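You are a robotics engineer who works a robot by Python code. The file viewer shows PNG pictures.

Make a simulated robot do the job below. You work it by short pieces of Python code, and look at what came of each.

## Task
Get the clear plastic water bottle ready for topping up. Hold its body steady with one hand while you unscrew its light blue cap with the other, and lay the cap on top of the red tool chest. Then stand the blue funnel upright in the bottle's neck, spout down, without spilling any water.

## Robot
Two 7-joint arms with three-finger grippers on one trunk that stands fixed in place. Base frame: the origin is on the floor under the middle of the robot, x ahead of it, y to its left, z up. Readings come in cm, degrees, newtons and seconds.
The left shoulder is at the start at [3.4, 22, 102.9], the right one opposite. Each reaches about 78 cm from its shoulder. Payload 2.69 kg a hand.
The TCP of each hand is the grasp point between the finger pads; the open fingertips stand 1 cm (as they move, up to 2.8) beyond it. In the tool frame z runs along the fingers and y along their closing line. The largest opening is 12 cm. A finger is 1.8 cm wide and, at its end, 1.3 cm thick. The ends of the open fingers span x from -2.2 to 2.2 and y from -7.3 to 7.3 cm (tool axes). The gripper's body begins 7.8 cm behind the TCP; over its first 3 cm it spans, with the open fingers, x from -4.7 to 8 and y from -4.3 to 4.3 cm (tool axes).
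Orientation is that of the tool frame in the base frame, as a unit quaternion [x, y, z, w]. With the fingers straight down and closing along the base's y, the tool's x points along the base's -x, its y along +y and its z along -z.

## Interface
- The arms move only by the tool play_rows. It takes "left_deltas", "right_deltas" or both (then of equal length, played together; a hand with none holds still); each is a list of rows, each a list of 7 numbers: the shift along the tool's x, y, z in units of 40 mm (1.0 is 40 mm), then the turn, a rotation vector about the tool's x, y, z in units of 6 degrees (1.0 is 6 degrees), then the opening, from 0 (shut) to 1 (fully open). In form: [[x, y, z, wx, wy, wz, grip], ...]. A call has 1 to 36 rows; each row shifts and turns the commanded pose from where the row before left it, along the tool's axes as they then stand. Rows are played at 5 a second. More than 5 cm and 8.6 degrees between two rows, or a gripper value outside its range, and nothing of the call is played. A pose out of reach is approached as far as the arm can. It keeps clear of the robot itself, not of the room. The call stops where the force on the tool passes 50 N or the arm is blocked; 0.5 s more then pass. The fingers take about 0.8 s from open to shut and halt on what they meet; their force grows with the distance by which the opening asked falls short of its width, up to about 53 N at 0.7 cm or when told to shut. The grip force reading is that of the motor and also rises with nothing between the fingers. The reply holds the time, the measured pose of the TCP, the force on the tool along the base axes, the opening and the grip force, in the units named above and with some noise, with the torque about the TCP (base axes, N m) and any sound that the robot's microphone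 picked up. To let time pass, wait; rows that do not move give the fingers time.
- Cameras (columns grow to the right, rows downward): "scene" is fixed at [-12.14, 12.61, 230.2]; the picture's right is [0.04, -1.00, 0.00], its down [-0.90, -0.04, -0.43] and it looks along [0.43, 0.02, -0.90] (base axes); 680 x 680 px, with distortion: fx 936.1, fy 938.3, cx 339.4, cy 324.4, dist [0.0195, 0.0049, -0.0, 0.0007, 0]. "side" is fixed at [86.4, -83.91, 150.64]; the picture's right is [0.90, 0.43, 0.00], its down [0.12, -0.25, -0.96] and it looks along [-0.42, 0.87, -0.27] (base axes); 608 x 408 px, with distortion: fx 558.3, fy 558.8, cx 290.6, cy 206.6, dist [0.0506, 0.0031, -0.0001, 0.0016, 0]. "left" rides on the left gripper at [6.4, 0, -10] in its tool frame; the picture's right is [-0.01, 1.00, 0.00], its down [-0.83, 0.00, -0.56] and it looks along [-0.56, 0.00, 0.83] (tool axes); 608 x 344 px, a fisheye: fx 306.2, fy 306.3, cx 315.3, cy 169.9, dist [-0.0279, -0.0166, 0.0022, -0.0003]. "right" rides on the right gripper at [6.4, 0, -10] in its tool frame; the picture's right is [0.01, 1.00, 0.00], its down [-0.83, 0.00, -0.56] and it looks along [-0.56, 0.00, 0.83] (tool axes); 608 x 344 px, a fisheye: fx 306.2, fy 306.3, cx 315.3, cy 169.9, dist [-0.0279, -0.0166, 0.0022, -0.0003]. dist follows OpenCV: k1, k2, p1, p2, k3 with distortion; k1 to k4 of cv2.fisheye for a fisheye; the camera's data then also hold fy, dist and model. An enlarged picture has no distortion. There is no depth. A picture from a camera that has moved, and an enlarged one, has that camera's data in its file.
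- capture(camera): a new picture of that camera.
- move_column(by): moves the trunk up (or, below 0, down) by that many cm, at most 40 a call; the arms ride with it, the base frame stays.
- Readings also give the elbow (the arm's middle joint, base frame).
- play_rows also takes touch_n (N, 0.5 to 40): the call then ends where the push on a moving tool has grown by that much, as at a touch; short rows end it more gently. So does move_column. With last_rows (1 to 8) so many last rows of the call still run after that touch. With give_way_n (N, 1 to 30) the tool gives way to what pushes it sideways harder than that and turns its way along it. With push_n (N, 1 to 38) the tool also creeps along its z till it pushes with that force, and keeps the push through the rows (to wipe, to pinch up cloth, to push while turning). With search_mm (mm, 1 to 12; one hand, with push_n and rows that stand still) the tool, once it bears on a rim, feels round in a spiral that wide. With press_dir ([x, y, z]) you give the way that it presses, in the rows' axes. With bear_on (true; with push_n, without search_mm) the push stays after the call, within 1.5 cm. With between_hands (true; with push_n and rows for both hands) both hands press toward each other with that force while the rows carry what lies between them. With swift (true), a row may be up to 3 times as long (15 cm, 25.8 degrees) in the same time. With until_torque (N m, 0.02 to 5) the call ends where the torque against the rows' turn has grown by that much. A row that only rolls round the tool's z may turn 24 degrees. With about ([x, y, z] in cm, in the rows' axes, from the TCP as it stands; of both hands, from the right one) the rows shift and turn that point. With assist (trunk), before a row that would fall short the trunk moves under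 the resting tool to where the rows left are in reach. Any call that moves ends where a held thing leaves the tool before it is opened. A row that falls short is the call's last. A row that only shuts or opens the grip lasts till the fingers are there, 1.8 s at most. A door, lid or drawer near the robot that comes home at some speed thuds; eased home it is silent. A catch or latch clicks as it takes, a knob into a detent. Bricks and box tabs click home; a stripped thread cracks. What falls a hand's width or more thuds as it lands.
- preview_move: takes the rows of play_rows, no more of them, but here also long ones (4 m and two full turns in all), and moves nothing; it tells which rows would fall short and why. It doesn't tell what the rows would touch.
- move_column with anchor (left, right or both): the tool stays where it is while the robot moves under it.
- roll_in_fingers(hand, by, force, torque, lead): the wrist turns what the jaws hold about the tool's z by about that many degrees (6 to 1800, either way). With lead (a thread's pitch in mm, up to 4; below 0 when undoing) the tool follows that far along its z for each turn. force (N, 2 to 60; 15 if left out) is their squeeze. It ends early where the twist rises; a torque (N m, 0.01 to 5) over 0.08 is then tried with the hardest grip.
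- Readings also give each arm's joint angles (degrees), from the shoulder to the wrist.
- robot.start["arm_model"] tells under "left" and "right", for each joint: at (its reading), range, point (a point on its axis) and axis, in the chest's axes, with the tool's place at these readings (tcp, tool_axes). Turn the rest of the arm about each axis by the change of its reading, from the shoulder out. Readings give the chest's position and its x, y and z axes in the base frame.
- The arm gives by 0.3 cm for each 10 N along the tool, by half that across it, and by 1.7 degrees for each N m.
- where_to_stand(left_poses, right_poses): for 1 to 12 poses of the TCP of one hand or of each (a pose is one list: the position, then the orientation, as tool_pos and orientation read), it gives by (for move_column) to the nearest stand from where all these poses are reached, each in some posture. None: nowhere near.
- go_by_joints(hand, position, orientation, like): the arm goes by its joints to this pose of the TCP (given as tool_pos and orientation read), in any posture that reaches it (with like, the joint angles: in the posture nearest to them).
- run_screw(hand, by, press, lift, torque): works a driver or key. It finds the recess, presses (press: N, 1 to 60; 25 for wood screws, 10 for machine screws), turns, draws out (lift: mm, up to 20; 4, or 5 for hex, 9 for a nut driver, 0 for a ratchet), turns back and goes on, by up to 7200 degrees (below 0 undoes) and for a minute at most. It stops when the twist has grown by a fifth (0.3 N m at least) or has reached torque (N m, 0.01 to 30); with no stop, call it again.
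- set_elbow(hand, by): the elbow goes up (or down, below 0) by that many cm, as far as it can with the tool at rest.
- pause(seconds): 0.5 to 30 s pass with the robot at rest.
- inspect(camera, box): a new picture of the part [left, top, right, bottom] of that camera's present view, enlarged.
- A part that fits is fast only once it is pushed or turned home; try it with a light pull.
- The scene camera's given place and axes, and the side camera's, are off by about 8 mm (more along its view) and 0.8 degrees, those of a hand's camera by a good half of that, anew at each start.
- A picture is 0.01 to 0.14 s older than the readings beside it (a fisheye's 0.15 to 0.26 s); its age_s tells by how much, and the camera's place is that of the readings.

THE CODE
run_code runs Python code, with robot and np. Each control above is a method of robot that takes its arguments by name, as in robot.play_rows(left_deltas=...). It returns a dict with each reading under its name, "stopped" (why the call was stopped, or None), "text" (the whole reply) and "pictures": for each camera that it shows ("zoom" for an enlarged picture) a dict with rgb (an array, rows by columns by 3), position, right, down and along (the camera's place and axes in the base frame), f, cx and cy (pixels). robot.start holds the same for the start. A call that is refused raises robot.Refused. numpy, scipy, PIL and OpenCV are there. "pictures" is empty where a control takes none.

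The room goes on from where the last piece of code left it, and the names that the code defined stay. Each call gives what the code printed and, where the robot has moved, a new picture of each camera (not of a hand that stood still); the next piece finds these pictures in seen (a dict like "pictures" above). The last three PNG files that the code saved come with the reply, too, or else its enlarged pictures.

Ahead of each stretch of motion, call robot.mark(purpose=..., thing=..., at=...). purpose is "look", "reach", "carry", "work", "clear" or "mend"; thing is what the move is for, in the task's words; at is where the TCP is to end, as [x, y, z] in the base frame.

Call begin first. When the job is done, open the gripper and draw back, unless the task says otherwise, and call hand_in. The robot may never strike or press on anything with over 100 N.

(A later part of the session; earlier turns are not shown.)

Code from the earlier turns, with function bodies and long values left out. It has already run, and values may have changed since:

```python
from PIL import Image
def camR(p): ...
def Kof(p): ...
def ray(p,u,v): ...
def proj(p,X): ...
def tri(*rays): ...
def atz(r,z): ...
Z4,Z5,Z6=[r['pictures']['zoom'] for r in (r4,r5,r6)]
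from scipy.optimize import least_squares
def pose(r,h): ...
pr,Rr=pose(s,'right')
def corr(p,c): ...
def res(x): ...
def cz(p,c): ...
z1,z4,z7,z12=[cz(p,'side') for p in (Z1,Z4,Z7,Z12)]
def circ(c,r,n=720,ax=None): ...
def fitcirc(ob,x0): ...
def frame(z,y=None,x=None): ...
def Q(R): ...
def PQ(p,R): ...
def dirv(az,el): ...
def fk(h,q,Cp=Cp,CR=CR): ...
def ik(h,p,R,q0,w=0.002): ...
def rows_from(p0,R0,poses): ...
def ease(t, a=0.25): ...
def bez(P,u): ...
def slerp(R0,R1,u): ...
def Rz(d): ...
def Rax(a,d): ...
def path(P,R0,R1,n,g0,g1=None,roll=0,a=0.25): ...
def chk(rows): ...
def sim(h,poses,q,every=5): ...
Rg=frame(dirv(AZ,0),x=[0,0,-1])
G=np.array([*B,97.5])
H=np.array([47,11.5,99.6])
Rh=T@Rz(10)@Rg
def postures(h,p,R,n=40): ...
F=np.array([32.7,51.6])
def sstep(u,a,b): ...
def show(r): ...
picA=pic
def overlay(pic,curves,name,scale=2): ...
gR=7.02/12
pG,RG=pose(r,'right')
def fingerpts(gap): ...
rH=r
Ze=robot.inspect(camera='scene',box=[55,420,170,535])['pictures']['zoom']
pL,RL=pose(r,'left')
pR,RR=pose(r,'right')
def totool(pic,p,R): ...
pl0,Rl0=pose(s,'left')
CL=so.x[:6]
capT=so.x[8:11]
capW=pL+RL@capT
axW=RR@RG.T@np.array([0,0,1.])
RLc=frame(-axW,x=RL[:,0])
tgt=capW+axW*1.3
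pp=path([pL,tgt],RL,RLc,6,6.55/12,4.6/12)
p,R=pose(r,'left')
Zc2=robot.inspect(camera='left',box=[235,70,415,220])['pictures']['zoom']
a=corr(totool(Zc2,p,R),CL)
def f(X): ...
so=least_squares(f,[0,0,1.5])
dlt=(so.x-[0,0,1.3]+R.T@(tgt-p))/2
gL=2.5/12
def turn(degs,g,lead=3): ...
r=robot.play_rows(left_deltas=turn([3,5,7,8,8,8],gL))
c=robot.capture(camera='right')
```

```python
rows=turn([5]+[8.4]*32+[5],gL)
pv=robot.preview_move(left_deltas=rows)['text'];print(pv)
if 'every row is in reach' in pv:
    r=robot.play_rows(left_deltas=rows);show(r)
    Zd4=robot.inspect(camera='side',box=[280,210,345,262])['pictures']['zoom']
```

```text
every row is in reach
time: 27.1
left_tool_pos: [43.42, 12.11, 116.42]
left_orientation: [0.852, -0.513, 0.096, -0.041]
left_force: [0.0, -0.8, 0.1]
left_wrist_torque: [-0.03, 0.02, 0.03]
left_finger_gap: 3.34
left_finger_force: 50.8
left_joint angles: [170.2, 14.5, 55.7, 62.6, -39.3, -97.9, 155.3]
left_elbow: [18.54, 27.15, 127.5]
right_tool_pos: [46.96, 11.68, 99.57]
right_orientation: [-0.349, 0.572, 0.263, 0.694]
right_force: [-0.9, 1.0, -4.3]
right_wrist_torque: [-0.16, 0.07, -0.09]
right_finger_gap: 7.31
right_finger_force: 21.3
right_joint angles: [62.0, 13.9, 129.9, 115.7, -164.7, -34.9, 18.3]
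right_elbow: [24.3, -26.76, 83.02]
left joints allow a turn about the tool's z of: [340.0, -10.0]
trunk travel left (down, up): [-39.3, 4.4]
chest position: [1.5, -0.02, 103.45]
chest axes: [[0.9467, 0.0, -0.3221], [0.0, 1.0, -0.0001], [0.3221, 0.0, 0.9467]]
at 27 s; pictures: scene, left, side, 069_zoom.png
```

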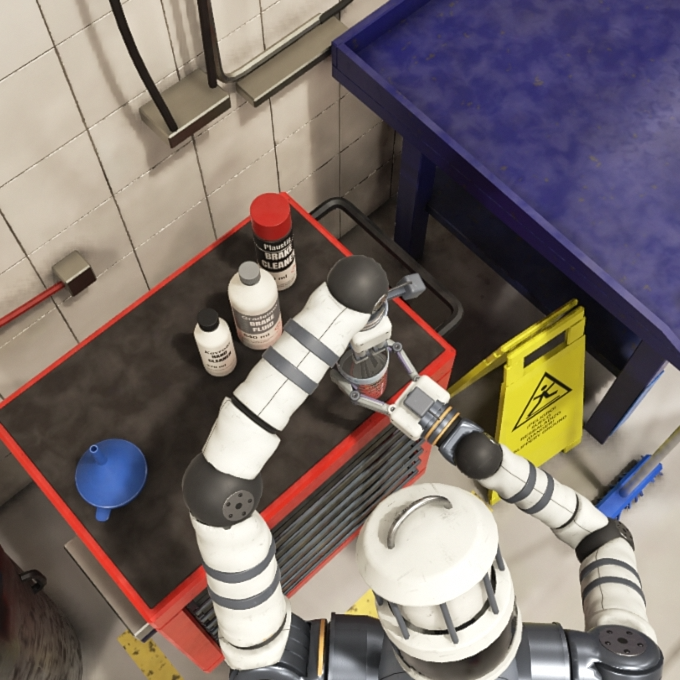

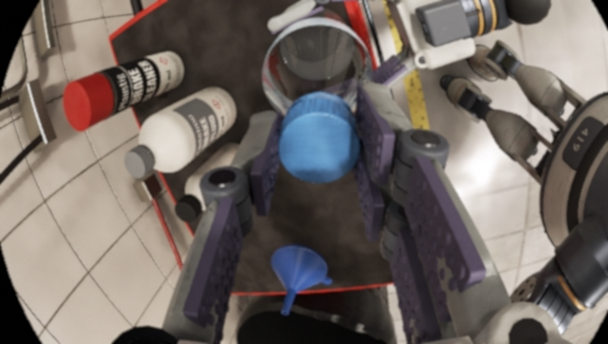

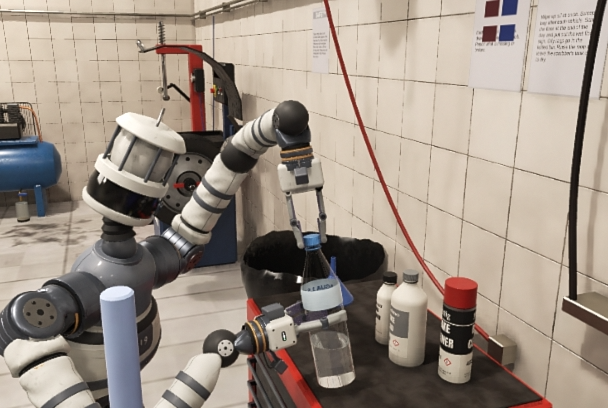

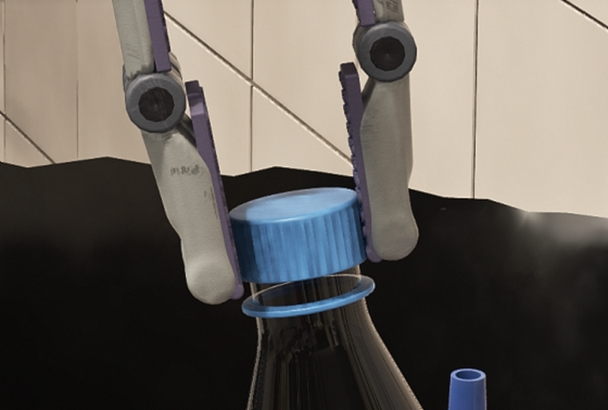

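```python
p1,R1=pose(r,'left')
steps=[0.1]*6+[0.2,0.3,0.4,0.4,0.4,0.3]
robot.mark(purpose='work',thing='light blue cap',at=[float(v) for v in p1+axW*sum(steps)])
r=robot.play_rows(left_deltas=[[0,0,-a/4,0,0,0,gL] for a in steps],touch_n=3);show(r)
Zd5=robot.inspect(camera='side',box=[280,210,345,262])['pictures']['zoom']
print(R1.T@(pose(r,'left')[0]-p1))
```

```text
time: 29.9
left_tool_pos: [42.92, 12.24, 119.05]
left_orientation: [0.852, -0.514, 0.096, -0.041]
left_force: [-0.7, 0.4, -0.6]
left_wrist_torque: [0.01, -0.01, 0.02]
left_finger_gap: 3.34
left_finger_force: 50.9
left_joint angles: [169.8, 12.6, 58.3, 55.5, -40.2, -103.7, 153.6]
left_elbow: [19.03, 25.99, 127.58]
right_tool_pos: [46.98, 11.64, 99.56]
right_orientation: [-0.349, 0.571, 0.266, 0.694]
right_force: [0.1, 0.5, -4.9]
right_wrist_torque: [-0.02, 0.11, -0.05]
right_finger_gap: 7.31
right_finger_force: 21.3
right_joint angles: [61.8, 13.9, 130.0, 115.6, -164.7, -34.6, 18.4]
right_elbow: [24.3, -26.76, 83.02]
left joints allow a turn about the tool's z of: [330.0, -10.0]
trunk travel left (down, up): [-39.3, 4.4]
chest position: [1.5, -0.02, 103.47]
chest axes: [[0.9469, 0.0, -0.3215], [0.0, 1.0, 0.0], [0.3215, 0.0, 0.9469]]
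[-0.02 -0.07 -2.68]
at 30 s; pictures: scene, left, side, 072_zoom.png
```

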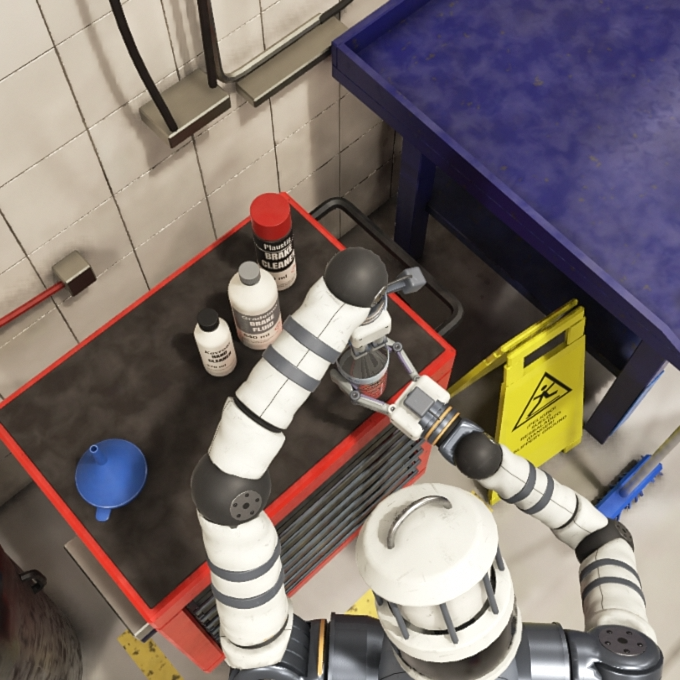

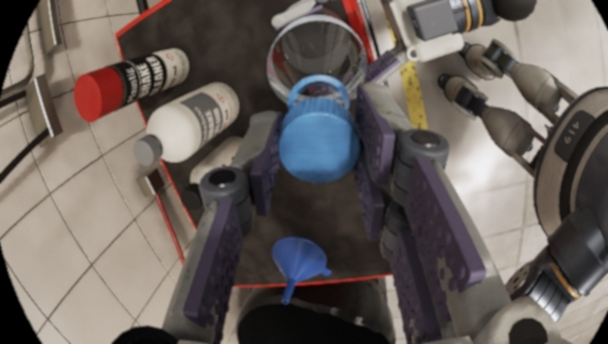

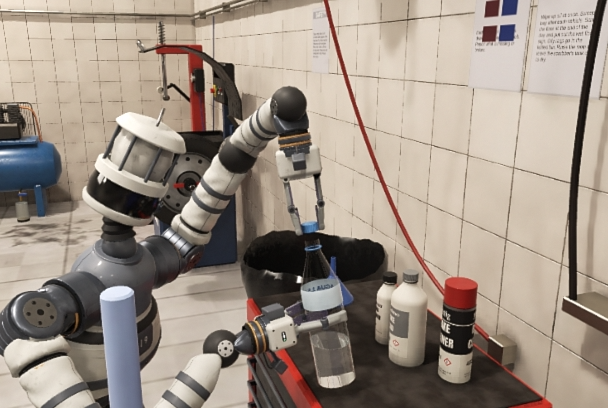

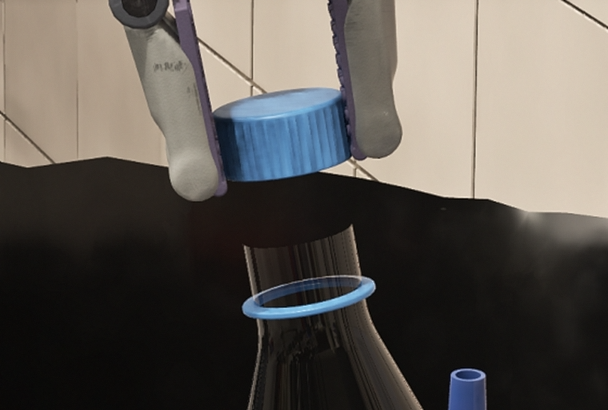

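```python
pL,RL=pose(r,'left');pR,RR=pose(r,'right');qL=np.array(r['left_joint angles'])
ze=cz(Ze,'scene')
print('tip',tri(ray(ze,228,171),ray(z4,293.5,58.5)))
print('rim',fitcirc([(z4,[(164,318),(290,369),(414,322),(200,348),(380,352)]),(ze,[(547,300),(320,524),(470,457),(530,380)])],[32.6,51.6,82.5,5.8]))
# grey box on the hand's -x side
for uvv in [(209,275),(238,270),(209,230)]:
    o,dd=ray(z7,*uvv);print([ (Rr.T@(o+dd*((pr[1]+yy-o[1])/dd[1])-pr)).round(1) for yy in(-2.2,2.2)])
LAY=np.array([33.0,33.0,82.6+2.75])
for layaz in(-70,-90):
  Rlay=frame([0,0,-1],x=dirv(layaz,0))
  pl1=path([pL,pL+[-7,13,2],LAY+[0,0,20],LAY+[0,0,1.2]],RL,Rlay,20,gL)
  q1=sim('left',pl1,qL,20)
  for az in(10,0,-15,-30):
    dv=dirv(az,0);Rp=frame(dv,x=[0,0,1]);PK=np.array([*F,92.5])-1.0*dv
    n=24
    pl2=[(bez([LAY,LAY+[0,0,12],PK-16*dv+[0,0,4],PK-6*dv],sstep(i/n,0,1)),slerp(Rlay,Rp,sstep(i/n,0.12,0.97)),0.5) for i in range(1,n+1)]
    print('lay',layaz,'az',az,chk(rows_from(LAY,Rlay,pl2)))
    q2=sim('left',pl2+[(PK,Rp,0)],q1,5)
    print(robot.preview_move(left_deltas=rows_from(pL,RL,pl1[3::4]+pl2+[(PK,Rp,0)]))['text'])
```

```text
tip (array([32.68, 51.6 , 95.46]), [0.01, 0.01])
rim (array([32.72, 51.61, 83.03,  5.76]), array([1.6, 2. , 0.4, 0.4, 1.1, 0.8, 0.9, 3.4, 0.9]))
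[array([-5. , -2.2, -9.6]), array([-1.5,  2.2, -7.7])]
[array([ -7.2,  -2.2, -10.3]), array([-3.9,  2.2, -8.4])]
[array([ -5.2,  -2.2, -12.6]), array([ -1.7,   2.2, -10.8])]
19 [33.   33.   86.55] [153.  75.  52. 122. -78. -89. 153.] 0.0 elbow [ 12.  49. 109.]
lay -70 az 10 (24, np.float64(1.78), np.float64(7.48))
4 [32.38 33.58 89.02] [158.  79.  54. 123. -77. -93. 154.] 0.0 elbow [ 10.  50. 108.]
9 [27.85 38.36 94.09] [ 170.  112.   72.  134.  -81. -104.  158.] 0.0 elbow [-0. 50. 95.]
14 [23.29 45.11 95.09] [170. 145.  92. 136. -82. -95. 148.] 0.0 elbow [-7. 41. 83.]
19 [24.04 49.78 93.33] [ 72. 144.  74. 135.  77. -43.   1.] 0.0 elbow [-15.  41. 115.]
24 [31.72 51.43 92.5 ] [ 81. 128.  76. 131. 102. -41. -18.] 0.0 elbow [-11.  47. 110.]
left hand would fall short: row 21, 22, 23, 24, 25, 26, 27, 28, 29, 30 (row 21: joint 2 at its end (1 is at the shoulder); short by 1.0 cm and 6.0 degrees; another posture of the arm reaches the last pose; with assist the robot looks for a place from which the rows are in reach)
lay -70 az 0 (24, np.float64(1.94), np.float64(7.14))
4 [32.37 33.69 89.02] [158.  79.  54. 123. -76. -93. 154.] 0.0 elbow [ 10.  50. 108.]
9 [27.77 39.25 94.09] [ 169.  113.   72.  130.  -79. -105.  153.] 0.0 elbow [-0. 50. 95.]
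14 [23.15 46.78 95.09] [170. 141.  91. 126. -77. -98. 141.] 0.0 elbow [-7. 42. 84.]
19 [23.91 51.31 93.33] [ 95. 146.  74. 123.  30. -33.  46.] 0.0 elbow [-19.  40. 107.]
24 [31.7 51.6 92.5] [116. 136.  66. 122.  35. -17.  38.] 0.0 elbow [-15.  44.  99.]
left hand would fall short: row 22, 23, 24, 25, 26, 27, 28, 29, 30 (row 22: joint 2 at its end (1 is at the shoulder); short by 0.9 cm and 6.0 degrees; another posture of the arm reaches the last pose; with assist the robot looks for a place from which the rows are in reach)
lay -70 az -15 (24, np.float64(2.14), np.float64(6.69))
4 [32.39 33.85 89.02] [158.  79.  54. 122. -76. -93. 153.] 0.0 elbow [ 10.  50. 108.]
9 [27.95 40.58 94.09] [ 169.  111.   71.  124.  -76. -106.  146.] 0.0 elbow [ 0. 50. 95.]
14 [23.48 49.27 95.09] [ 170.  134.   87.  111.  -72. -103.  132.] 0.0 elbow [-5. 45. 87.]
19 [24.21 53.59 93.33] [156. 147.  80. 104. -52. -71. 116.] 0.0 elbow [-12.  40.  86.]
24 [31.73 51.86 92.5 ] [150. 141.  65. 108. -41. -46. 108.] 0.0 elbow [-11.  42.  88.]
every row is in reach
lay -70 az -30 (24, np.float64(2.32), np.float64(6.32))
4 [32.46 34.   89.02] [157.  79.  54. 122. -76. -93. 152.] 0.0 elbow [ 10.  50. 108.]
9 [28.46 41.81 94.09] [ 168.  109.   69.  117.  -74. -106.  139.] 0.0 elbow [ 1. 50. 96.]
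14 [24.44 51.59 95.09] [ 170.  125.   82.   95.  -68. -108.  122.] 0.0 elbow [-3. 47. 90.]
19 [25.09 55.71 93.33] [170. 135.  78.  82. -53. -93. 112.] 0.0 elbow [-5. 45. 86.]
24 [31.83 52.1  92.5 ] [170. 136.  64.  91. -48. -74. 110.] 0.0 elbow [-5. 44. 85.]
every row is in reach
19 [33.   33.   86.55] [152.  75.  53. 122. -78. -89. 134.] 0.0 elbow [ 12.  50. 108.]
lay -90 az 10 (24, np.float64(1.78), np.float64(8.23))
4 [32.38 33.58 89.02] [157.  79.  55. 123. -76. -93. 134.] 0.0 elbow [ 10.  50. 108.]
9 [27.85 38.36 94.09] [ 168.  113.   72.  132.  -78. -103.  141.] 0.0 elbow [-0. 50. 95.]
14 [23.29 45.11 95.09] [170. 145.  91. 133. -78. -95. 138.] 0.0 elbow [-7. 41. 83.]
19 [24.04 49.78 93.33] [ 77. 145.  73. 134.  72. -39.   4.] 0.0 elbow [-16.  41. 114.]
24 [31.72 51.43 92.5 ] [ 87. 129.  73. 131. 101. -36. -20.] 0.0 elbow [-12.  46. 108.]
left hand would fall short: row 21, 22, 23, 24, 25, 26, 27, 28, 29, 30 (row 21: joint 1, 2 at its end (1 is at the shoulder); short by 0.9 cm and 6.0 degrees; another posture of the arm reaches the last pose; with assist the robot looks for a place from which the rows are in reach)
lay -90 az 0 (24, np.float64(1.94), np.float64(7.84))
4 [32.37 33.69 89.02] [156.  79.  55. 123. -76. -93. 134.] 0.0 elbow [ 10.  50. 108.]
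9 [27.77 39.25 94.09] [ 168.  112.   72.  127.  -76. -104.  136.] 0.0 elbow [-0. 50. 95.]
14 [23.15 46.78 95.09] [170. 141.  90. 123. -74. -98. 132.] 0.0 elbow [-7. 43. 85.]
19 [23.91 51.31 93.33] [ 99. 147.  73. 122.  24. -33.  50.] 0.0 elbow [-19.  40. 106.]
24 [31.7 51.6 92.5] [118. 137.  65. 122.  29. -16.  44.] 0.0 elbow [-16.  44.  98.]
left hand would fall short: row 22, 23, 24, 25, 26, 27, 28, 29, 30 (row 22: joint 1, 2 at its end (1 is at the shoulder); short by 0.6 cm and 4.0 degrees; another posture of the arm reaches the last pose; with assist the robot looks for a place from which the rows are in reach)
lay -90 az -15 (24, np.float64(2.14), np.float64(7.3))
4 [32.39 33.85 89.02] [156.  79.  55. 122. -76. -93. 133.] 0.0 elbow [ 10.  50. 108.]
9 [27.95 40.58 94.09] [ 167.  111.   71.  121.  -73. -105.  129.] 0.0 elbow [ 0. 50. 96.]
14 [23.48 49.27 95.09] [ 170.  133.   86.  107.  -69. -104.  122.] 0.0 elbow [-5. 45. 87.]
19 [24.21 53.59 93.33] [160. 147.  81. 103. -54. -74. 116.] 0.0 elbow [-11.  40.  85.]
24 [31.73 51.86 92.5 ] [150. 141.  65. 108. -41. -46. 108.] 0.0 elbow [-11.  42.  88.]
every row is in reach
lay -90 az -30 (24, np.float64(2.32), np.float64(6.83))
4 [32.46 34.   89.02] [156.  79.  55. 121. -76. -93. 132.] 0.0 elbow [ 10.  50. 108.]
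9 [28.46 41.81 94.09] [ 167.  108.   69.  114.  -71. -106.  123.] 0.0 elbow [ 1. 51. 97.]
14 [24.44 51.59 95.09] [ 170.  123.   81.   91.  -65. -109.  113.] 0.0 elbow [-3. 48. 91.]
19 [25.09 55.71 93.33] [170. 134.  77.  81. -53. -94. 110.] 0.0 elbow [-5. 45. 87.]
24 [31.83 52.1  92.5 ] [170. 136.  64.  91. -48. -74. 110.] 0.0 elbow [-5. 44. 85.]
every row is in reach
at 30 s; pictures: scene, side
```

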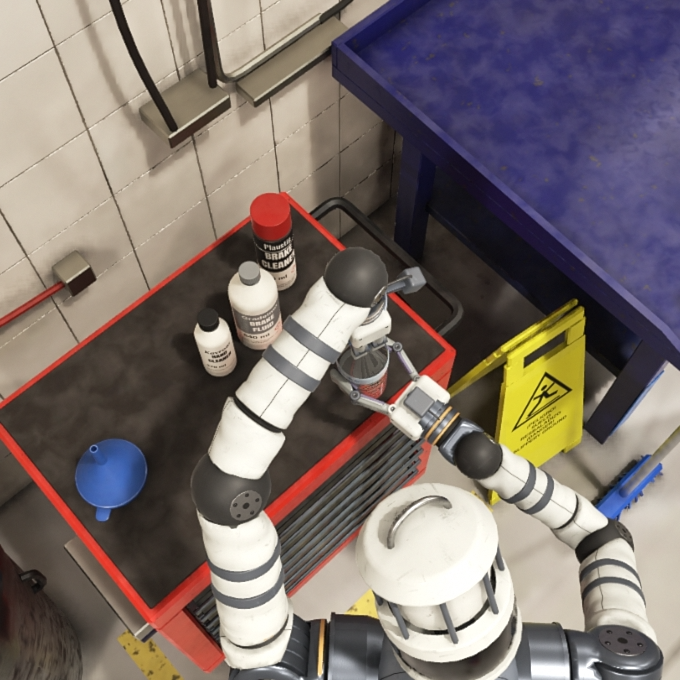

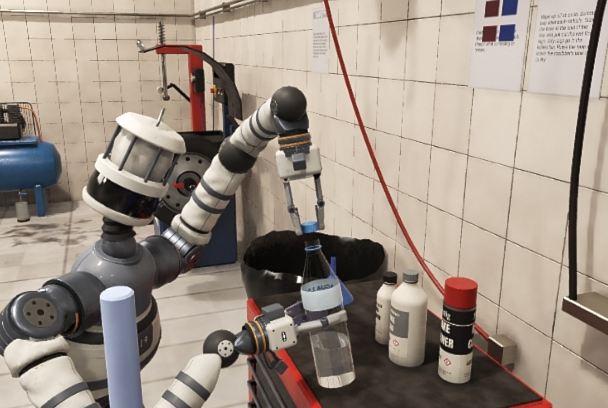

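```python
def lcam(pic,p,R):
    a=corr(totool(pic,p,R),CL);q=dict(a);q['position']=p+R@a['position']
    for k in('right','down','along'): q[k]=R@a[k]
    return q
print('drum',fitcirc([(z12,[(18,150),(100,102),(200,113),(253,140),(120,182),(60,172)]),(lcam(Z5,pl0,Rl0),[(410,270),(470,130),(530,0),(470,370),(600,398)])],[10,88,78,20]))
Rlay=frame([0,0,-1],x=dirv(-62,0))
n=24
pl1=[(bez([pL,pL+[-7,13,2],LAY+[0,0,20],LAY+[0,0,1.2]],sstep(i/n,0,1)),slerp(RL,Rlay,sstep(i/n,0.2,0.9)),gL) for i in range(1,n+1)]
pb=[(bez([H,H+[5,-1,0.6],G+[0,0,3],G+[0,0,0.8],G],sstep(i/n,0.08,1)),slerp(Rh,Rg,sstep(i/n,0.08,0.7)),gR) for i in range(1,n+1)]
rowsL=rows_from(pL,RL,pl1);rowsR=rows_from(H,Rh,pb);print(chk(rowsL),chk(rowsR))
def handcloud(gap):
    return np.vstack([fingerpts(gap),[[x,y,z] for x in(-4.7,0,4.7) for y in(-4.5,0,4.5) for z in(-7.8,-13,-18,-22,-27)],[[x,y,z] for x in(-7.3,10.5) for y in(-2.3,2.3) for z in(-8.5,-14)]])
def bottlecloud(p,R): return np.vstack([circ(p+R@[x,0.2,0],rr,24,R[:,0]) for x,rr in[(14.9,4),(10,4),(5,4),(0,4),(-5.8,4),(-10,2.7),(-15.3,1.5)]])
from scipy.spatial.distance import cdist
others=np.vstack([circ([x,y,z],rr,24) for x,y,rr,zt in[(53.2,36,2.9,100),(59.5,29.7,4,104),(70.4,27.3,3.4,104.6)] for z in np.linspace(83,zt,8)])
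funnel=np.vstack([circ([*F,z],rr,24) for z,rr in[(83,5.8),(86,3.9),(90,0.9),(92,.8),(94,.7),(95.4,.6)]])
for a,b in list(zip(pl1,pb))[1::2]:
    hl=a[0]+handcloud(3.3)@a[1].T;hr=b[0]+handcloud(7.3)@b[1].T;bc=bottlecloud(b[0],b[1])
    print(a[0],np.array([cdist(hl,bc).min(),cdist(hl,hr).min(),cdist(hl,others).min(),cdist(hl,funnel).min(),bc[:,2].min()]))
print(robot.preview_move(left_deltas=rowsL,right_deltas=rowsR)['text'])
```

```text
drum (array([10.57, 91.04, 79.8 , 24.3 ]), array([14. ,  7.2,  0.5,  2.2,  1.4,  1.2, 23.1,  9.5, 12.9,  1.9,  9. ]))
(24, np.float64(2.89), np.float64(0.95)) (24, np.float64(1.33), np.float64(1.4))
[ 42.54  12.96 119.14] [ 2.06 11.56 20.49 42.49 84.16]
[ 41.43  15.04 119.21] [ 2.48 11.97 20.18 40.53 84.22]
[ 39.75  18.29 118.64] [ 5.2  13.13 19.67 37.19 84.41]
[ 38.01  21.81 116.93] [10.74 15.66 18.89 33.01 84.63]
[ 36.54  24.88 114.21] [13.7  17.51 17.72 28.65 84.74]
[ 35.34  27.49 110.6 ] [15.98 19.99 15.94 24.26 84.67]
[ 34.39  29.63 106.22] [18.79 19.76 14.12 20.15 84.44]
[ 33.7   31.26 101.19] [19.67 19.45 13.75 16.95 84.01]
[33.25 32.36 95.62] [20.19 19.56 12.69 14.01 83.44]
[33.05 32.87 90.67] [20.7  19.69 12.07 10.94 82.93]
[33.   32.99 87.59] [20.8  19.78 12.01  9.81 82.67]
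[33.   33.   86.55] [20.9  19.78 12.01  9.65 82.6 ]
every row is in reach
at 30 s; pictures: scene, side
```

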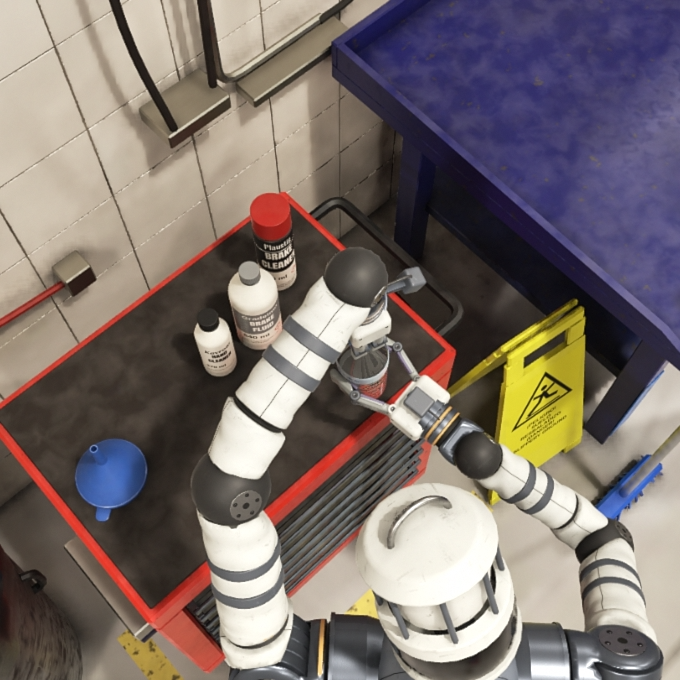

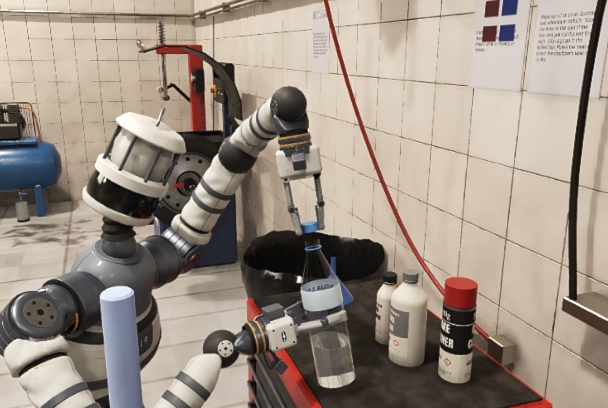

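```python
robot.mark(purpose='carry',thing='light blue cap',at=[float(v) for v in LAY])
r=robot.play_rows(left_deltas=rowsL,right_deltas=rowsR);show(r)
Zf=robot.inspect(camera='side',box=[250,270,350,345])['pictures']['zoom']
Zg=robot.inspect(camera='scene',box=[345,215,420,290])['pictures']['zoom']
Zh=robot.inspect(camera='side',box=[355,250,420,300])['pictures']['zoom']
```

```text
time: 35.1
left_tool_pos: [32.89, 33.0, 86.53]
left_orientation: [0.856, -0.516, -0.002, 0.0]
left_force: [-0.4, -0.4, 0.1]
left_wrist_torque: [0.0, -0.02, 0.01]
left_finger_gap: 3.34
left_finger_force: 50.5
left_joint angles: [151.1, 75.3, 54.7, 122.6, -78.4, -89.9, 162.0]
left_elbow: [11.49, 49.77, 108.12]
right_tool_pos: [59.5, 9.61, 97.4]
right_orientation: [-0.255, 0.659, 0.254, 0.661]
right_force: [0.1, -0.2, -2.7]
right_wrist_torque: [-0.06, 0.05, -0.02]
right_finger_gap: 7.31
right_finger_force: 21.9
right_joint angles: [69.9, 8.0, 134.0, 90.6, -159.4, -31.2, 21.3]
right_elbow: [27.16, -24.37, 86.26]
left joints allow a turn about the tool's z of: [330.0, -10.0]
right joints allow a turn about the tool's z of: [170.0, -200.0]
trunk travel left (down, up): [-39.3, 4.4]
chest position: [1.5, -0.01, 103.46]
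chest axes: [[0.9468, 0.0, -0.3218], [0.0, 1.0, -0.0001], [0.3218, 0.0001, 0.9468]]
at 35 s; pictures: scene, right, left, side, 086_zoom.png, 087_zoom.png, 088_zoom.png
```

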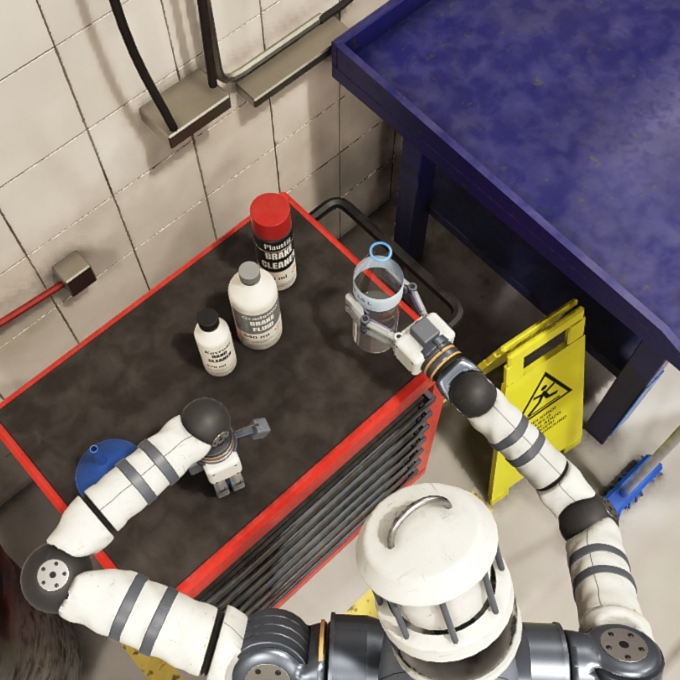

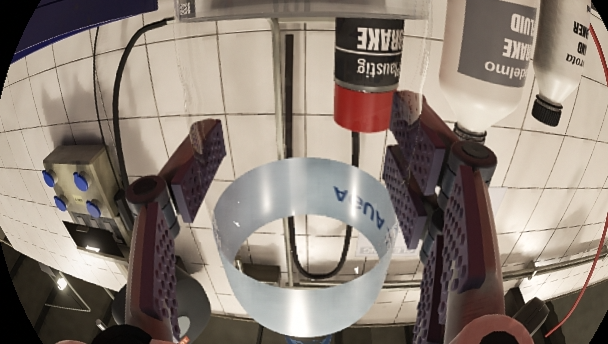

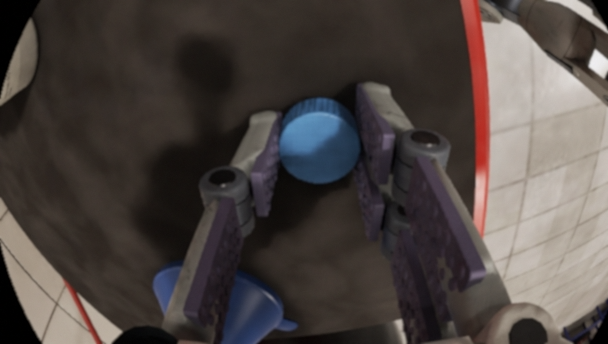

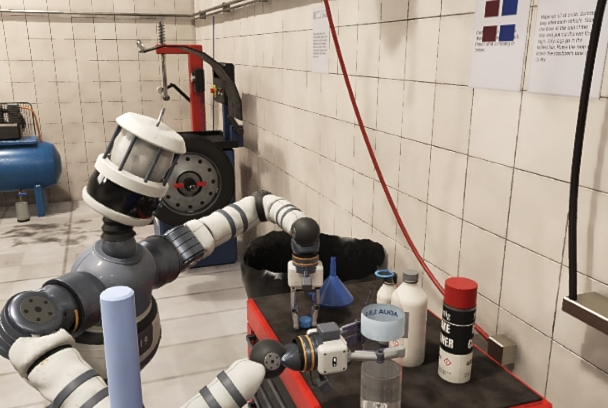

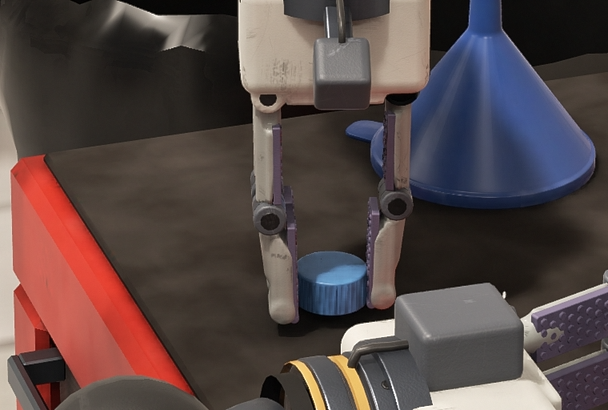

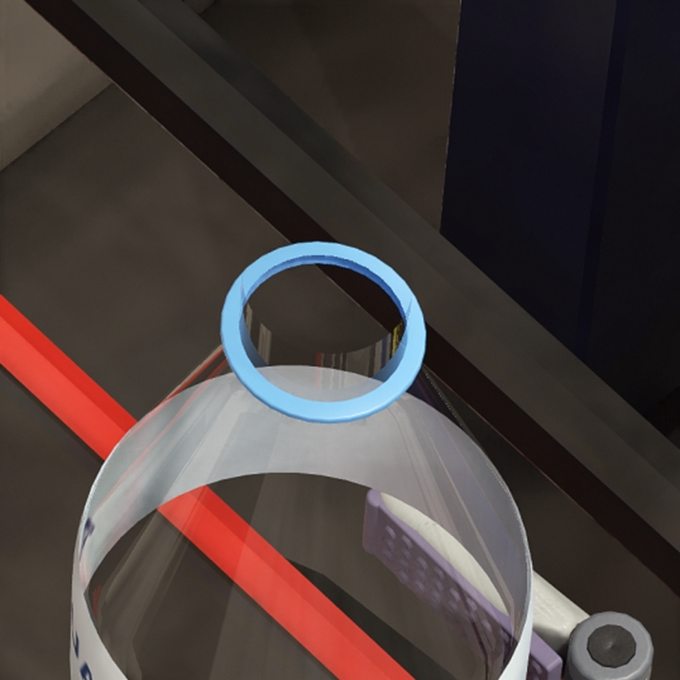

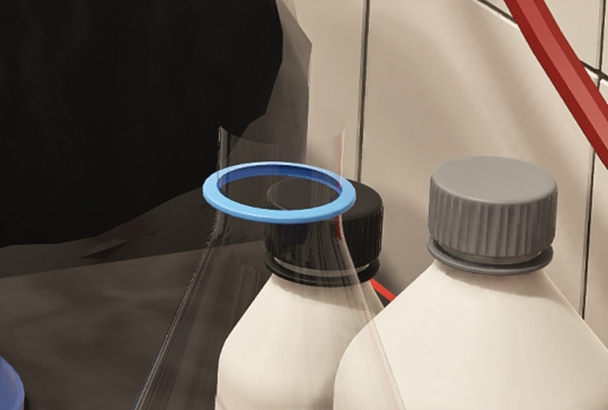

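```python
r=robot.play_rows(left_deltas=[[0,0,a/4,0,0,0,gL] for a in [0.3,0.3,0.2]+[0.12]*8],touch_n=2);show(r)
Zf=robot.inspect(camera='side',box=[275,295,340,340])['pictures']['zoom']
```

```text
time: 36.5
left_tool_pos: [32.9, 32.89, 85.84]
left_orientation: [0.856, -0.516, -0.001, -0.001]
left_force: [-0.3, 0.3, 0.3]
left_wrist_torque: [0.01, 0.01, -0.01]
left_finger_gap: 3.34
left_finger_force: 50.4
left_joint angles: [150.4, 75.4, 54.1, 122.8, -79.3, -88.8, 162.0]
left_elbow: [11.89, 49.68, 108.05]
right_tool_pos: [59.5, 9.59, 97.4]
right_orientation: [-0.253, 0.66, 0.253, 0.661]
right_force: [0.5, -1.3, -1.8]
right_wrist_torque: [0.01, 0.04, 0.02]
right_finger_gap: 7.31
right_finger_force: 21.4
right_joint angles: [69.9, 8.0, 134.0, 90.5, -159.5, -31.2, 21.3]
right_elbow: [27.16, -24.37, 86.26]
left joints allow a turn about the tool's z of: [330.0, -10.0]
trunk travel left (down, up): [-39.3, 4.5]
chest position: [1.49, -0.02, 103.45]
chest axes: [[0.9468, 0.0, -0.3218], [0.0, 1.0, 0.0], [0.3218, 0.0, 0.9468]]
stopped in row 5 (left hand): the force on the tool changed by as much as was asked; the commanded pose now lies on the row's line, as far along as the tool got
at 36 s; pictures: scene, right, left, side, 091_zoom.png
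```

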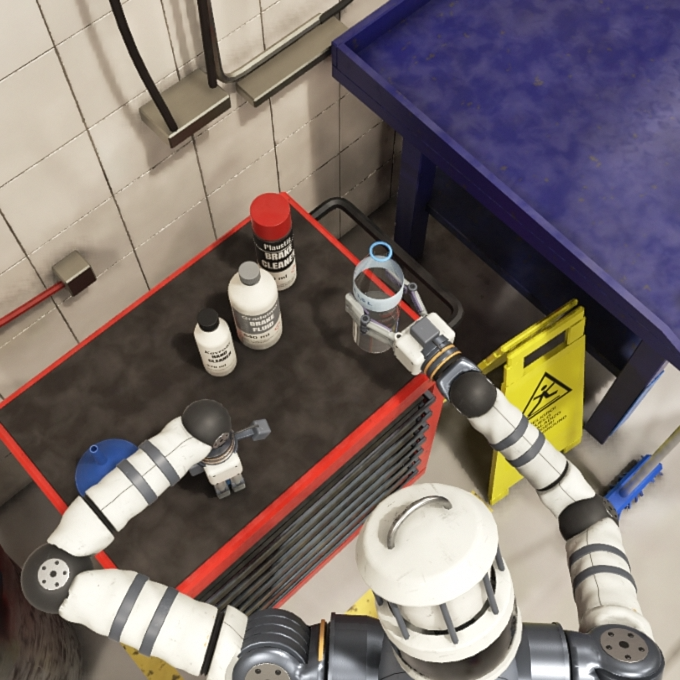

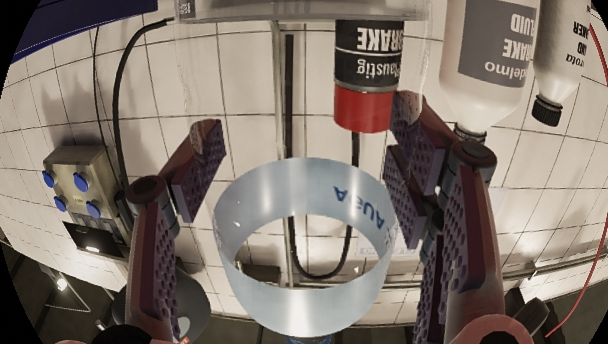

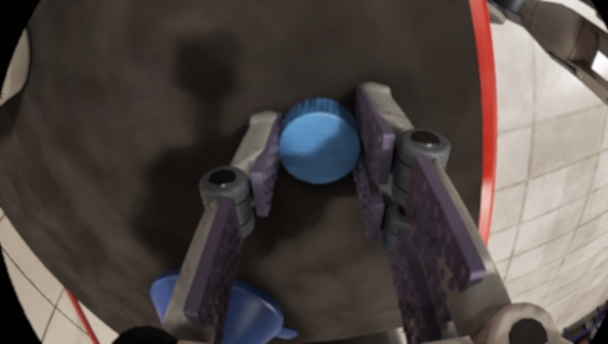

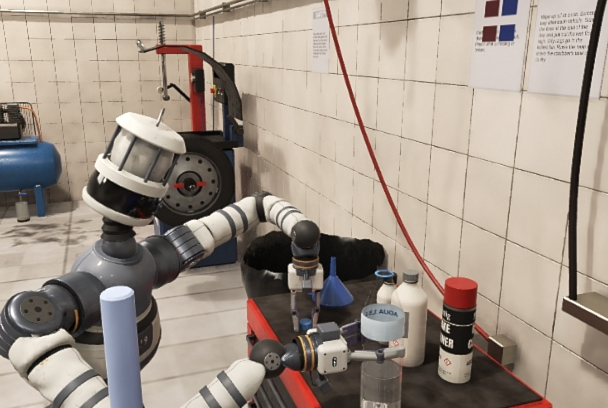

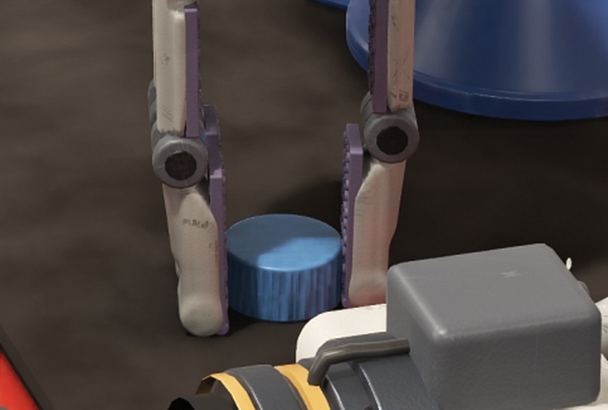

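```python
pL,RL=pose(r,'left');qL=np.array(r['left_joint angles'])
F=np.array([32.7,51.6]);az=-20;dv=dirv(az,0);Rp=frame(dv,x=[0,0,1]);PK=np.array([*F,92.55])-1.1*dv
PRE=PK-3.6*dv;gO=5.2/12
n=26
pl2=[(bez([pL,pL+[0,0,11],pL+[-9,5,12],PK-17*dv+[0,0,3],PRE],sstep(i/n,0,1)),slerp(RL,Rp,sstep(i/n,0.1,0.95)),gO) for i in range(1,n+1)]
rowsL=rows_from(pL,RL,pl2);print(chk(rowsL))
capc=np.vstack([circ([32.9,32.9,z],1.7,24) for z in(83,84.6)])
for a in pl2:
    hl=a[0]+handcloud(5.2)@a[1].T
    print(a[0],np.array([cdist(hl,capc).min(),cdist(hl,funnel).min(),hl[:,2].min()]))
q=sim('left',pl2+[(PK,Rp,0)],qL,3)
NK=np.array([59.45,9.75,112.7]);dI=dirv(-25,0);RI0=frame(dI,x=[0,0,1]);HI=NK+[0,0,5.5]-1.1*dI
n=36
pl3=[(bez([PK,PK+[0,0,20],HI+[-13,12,2],HI],sstep(i/n,0,1)),slerp(Rp,RI0,sstep(i/n,0.15,1))@Rz(180*float(ease((i/n-0.17)/0.75,0.15))),0) for i in range(1,n+1)]
print(chk(rows_from(PK,Rp,pl3)));q=sim('left',pl3,q,3)
print(robot.preview_move(left_deltas=rowsL)['text'])
print(robot.preview_move(left_deltas=rows_from(pL,RL,pl2[1::2]+[(PK,Rp,0)]+pl3[1::2]))['text'])
```

```text
(26, np.float64(2.06), np.float64(5.89))
[32.9  32.89 86.01] [ 1.01  9.38 83.44]
[32.89 32.9  86.52] [ 1.1   9.41 83.94]
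[32.83 32.93 87.33] [ 0.88  9.49 84.75]
[32.69 33.02 88.38] [ 1.47  9.65 85.76]
[32.41 33.22 89.62] [ 2.61  9.89 86.89]
[31.93 33.59 90.95] [ 3.95 10.17 88.06]
[31.2  34.21 92.27] [ 5.34 10.42 89.17]
[30.3  35.07 93.37] [ 6.6   9.99 90.05]
[29.29 36.14 94.25] [ 7.78  9.6  90.72]
[28.2  37.42 94.94] [ 8.94  9.38 91.23]
[27.08 38.89 95.43] [10.13  8.78 91.6 ]
[25.98 40.51 95.76] [11.37  7.99 91.85]
[24.93 42.26 95.94] [12.64  7.09 92.  ]
[23.99 44.09 95.98] [13.84  6.46 92.06]
[23.21 45.95 95.9 ] [15.03  5.88 92.04]
[22.63 47.78 95.71] [16.16  5.36 91.96]
[22.31 49.51 95.42] [17.11  5.23 91.84]
[22.3  51.06 95.06] [17.74  5.46 91.04]
[22.66 52.35 94.62] [18.09  5.75 89.68]
[23.42 53.28 94.14] [18.07  5.66 88.37]
[24.45 53.73 93.68] [17.72  5.2  87.3 ]
[25.58 53.82 93.29] [17.15  4.56 86.46]
[26.65 53.68 92.97] [16.55  3.76 85.85]
[27.52 53.46 92.74] [16.03  3.06 85.47]
[28.09 53.28 92.6 ] [15.69  2.63 85.3 ]
[28.28 53.21 92.55] [15.57  2.49 85.25]
2 [32.83 32.93 87.33] [152.  75.  55. 122. -77. -91. 162.] 0.0 elbow [ 12.  50. 108.]
5 [31.93 33.59 90.95] [158.  81.  59. 124. -75. -95. 162.] 0.0 elbow [  9.  50. 107.]
8 [29.29 36.14 94.25] [ 165.   99.   67.  128.  -74. -101.  160.] 0.0 elbow [  3.  51. 100.]
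11 [25.98 40.51 95.76] [ 170.  119.   79.  126.  -72. -106.  152.] 0.0 elbow [-2. 49. 92.]
14 [23.21 45.95 95.9 ] [ 170.  132.   88.  118.  -70. -105.  140.] 0.0 elbow [-5. 45. 87.]
17 [22.3  51.06 95.06] [170. 140.  89. 106. -66. -98. 130.] 0.0 elbow [-6. 43. 85.]
20 [24.45 53.73 93.68] [170. 145.  82.  99. -60. -85. 122.] 0.0 elbow [-7. 41. 83.]
23 [27.52 53.46 92.74] [170. 147.  75. 100. -57. -74. 118.] 0.0 elbow [-7. 40. 82.]
26 [31.67 51.98 92.55] [170. 144.  67. 102. -57. -65. 118.] 0.0 elbow [-6. 41. 83.]
(36, np.float64(2.51), np.float64(7.85))
2 [31.68 51.95 93.65] [170. 143.  68. 103. -57. -65. 120.] 0.0 elbow [-6. 41. 83.]
5 [31.89 51.51 96.79] [168. 141.  71. 106. -57. -63. 125.] 0.0 elbow [-6. 43. 84.]
8 [ 32.75  49.72 101.53] [168. 136.  74. 111. -60. -60. 128.] 0.0 elbow [-6. 44. 86.]
11 [ 34.55  46.11 106.42] [170. 130.  74. 118. -66. -56. 120.] 0.0 elbow [-4. 46. 88.]
14 [ 37.06  41.27 110.44] [170. 122.  73. 124. -74. -49. 112.] 0.0 elbow [-2. 48. 91.]
17 [ 40.18  35.6  113.62] [170. 110.  69. 129. -86. -41. 108.] 0.0 elbow [ 1. 50. 96.]
20 [ 43.79  29.48 116.  ] [ 168.   95.   65.  130. -105.  -34.  110.] 0.0 elbow [  4.  51. 102.]
23 [ 47.75  23.31 117.57] [ 164.   78.   64.  127. -126.  -31.  114.] 0.0 elbow [  9.  50. 109.]
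26 [ 51.95  17.47 118.38] [ 159.   62.   64.  121. -141.  -31.  110.] 0.0 elbow [ 14.  47. 114.]
29 [ 55.56  13.15 118.48] [ 157.   50.   61.  113. -150.  -30.  101.] 0.0 elbow [ 18.  43. 117.]
32 [ 57.73  10.9  118.3 ] [ 156.   44.   60.  107. -154.  -29.   97.] 0.0 elbow [ 20.  40. 118.]
35 [ 58.45  10.21 118.2 ] [ 154.   42.   61.  106. -155.  -29.   98.] 0.0 elbow [ 21.  40. 118.]
every row is in reach
every row is in reach
at 36 s; pictures: scene, side
```

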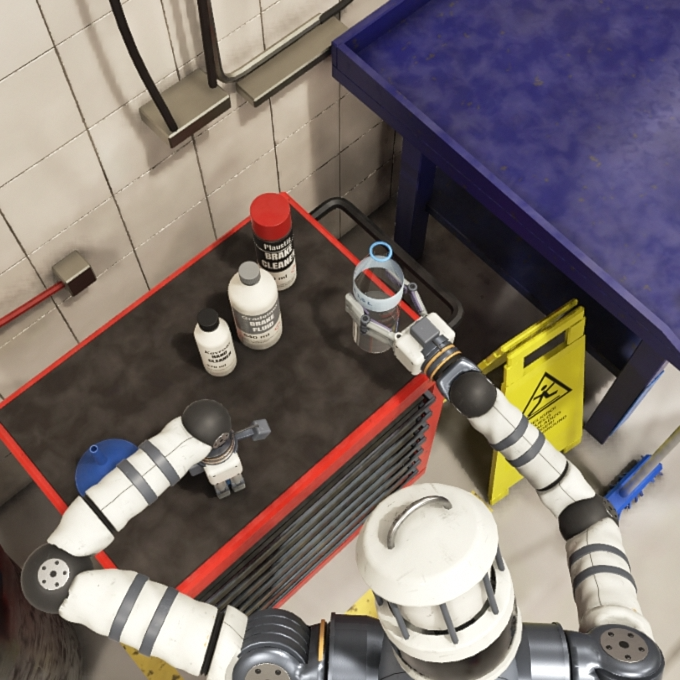

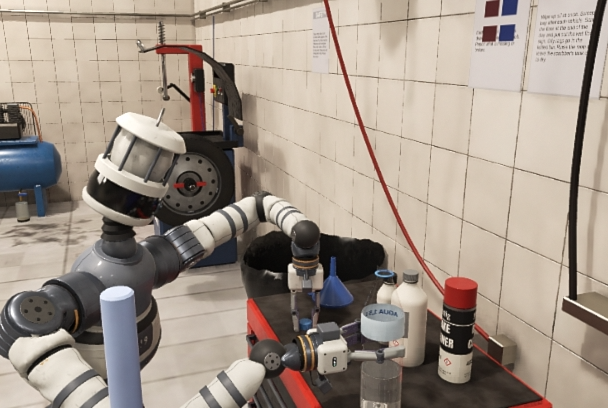

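```python
az=-27;dv=dirv(az,0);Rp=frame(dv,x=[0,0,1]);PK=np.array([*F,92.6])-1.1*dv
PRE=PK-3.6*dv
n=25
pl2=[(bez([pL,pL+[0,0,11],pL+[-9,5,12],PK-16*dv+[-1,0,3],PRE],sstep(i/n,0,1)),slerp(RL,Rp,sstep(i/n,0.1,0.95)),gO) for i in range(1,n+1)]
rowsL=rows_from(pL,RL,pl2);print(chk(rowsL))
cl=np.array([[cdist(hl,funnel).min(),hl[:,2].min()] for hl in [a[0]+handcloud(5.2)@a[1].T for a in pl2]]);print(cl.T)
q=sim('left',pl2,qL,5)
pv=robot.preview_move(left_deltas=rowsL)['text'];print(pv)
if 'every row is in reach' in pv and cl[:,0].min()>2:
    robot.mark(purpose='clear',thing='light blue cap',at=[float(v) for v in pL])
    r=robot.play_rows(left_deltas=[[0,0,0,0,0,0,gO]]);print(r['left_finger_gap'],r['stopped'])
    if r['left_finger_gap']>4.8:
        robot.mark(purpose='reach',thing='blue funnel',at=[float(v) for v in PK])
        r=robot.play_rows(left_deltas=rowsL);show(r);print(PRE)
        Zi=robot.inspect(camera='left',box=[215,20,435,215])['pictures']['zoom']
        Zj=robot.inspect(camera='side',box=[270,225,380,335])['pictures']['zoom']
        Zk=robot.inspect(camera='scene',box=[20,410,160,550])['pictures']['zoom']
```

```text
(25, np.float64(2.2), np.float64(5.98))
[[ 9.38  9.41  9.5   9.68  9.94 10.23 10.22  9.6   9.14  9.02  8.05  7.22
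   6.3   5.66  5.04  4.68  4.89  5.31  5.49  5.15  4.58  3.82  3.09  2.64
   2.5 ]
 [83.45 84.   84.87 85.94 87.13 88.36 89.48 90.34 90.99 91.48 91.82 92.04
  92.15 92.17 92.11 92.   91.58 90.16 88.75 87.57 86.64 85.97 85.54 85.35
  85.3 ]]
4 [32.34 33.28 89.88] [156.  79.  58. 123. -75. -94. 161.] 0.0 elbow [ 10.  50. 108.]
9 [27.86 38.19 95.16] [ 167.  108.   72.  126.  -72. -104.  154.] 0.0 elbow [ 1. 50. 97.]
14 [23.16 47.72 95.82] [ 170.  131.   87.  109.  -67. -106.  134.] 0.0 elbow [-5. 46. 88.]
19 [24.62 54.49 93.82] [170. 138.  81.  90. -57. -91. 118.] 0.0 elbow [-6. 43. 85.]
24 [28.51 53.73 92.6 ] [170. 140.  71.  91. -51. -79. 113.] 0.0 elbow [-6. 43. 84.]
every row is in reach
5.15 None
time: 43.0
left_tool_pos: [28.43, 53.74, 92.6]
left_orientation: [0.69, -0.165, 0.685, 0.165]
left_force: [-0.3, 0.1, 0.1]
left_wrist_torque: [-0.01, -0.03, 0.0]
left_finger_gap: 5.15
left_finger_force: 0.0
left_joint angles: [147.3, 134.1, 67.5, 91.1, -29.4, -66.6, 98.1]
left_elbow: [-10.33, 44.51, 90.59]
right_tool_pos: [59.5, 9.59, 97.4]
right_orientation: [-0.254, 0.659, 0.253, 0.662]
right_force: [0.2, -0.1, -2.6]
right_wrist_torque: [0.03, -0.01, 0.0]
right_finger_gap: 7.31
right_finger_force: 21.1
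right_joint angles: [69.9, 8.1, 133.8, 90.4, -159.6, -30.9, 21.6]
right_elbow: [27.27, -24.16, 86.37]
left joints allow a turn about the tool's z of: [280.0, -130.0]
trunk travel left (down, up): [-39.3, 4.5]
chest position: [1.46, -0.01, 103.52]
chest axes: [[0.9475, 0.0, -0.3198], [0.0, 1.0, -0.0001], [0.3198, 0.0001, 0.9475]]
[28.51 53.73 92.6 ]
at 43 s; pictures: scene, right, left, side, 099_zoom.png, 100_zoom.png, 101_zoom.png
```

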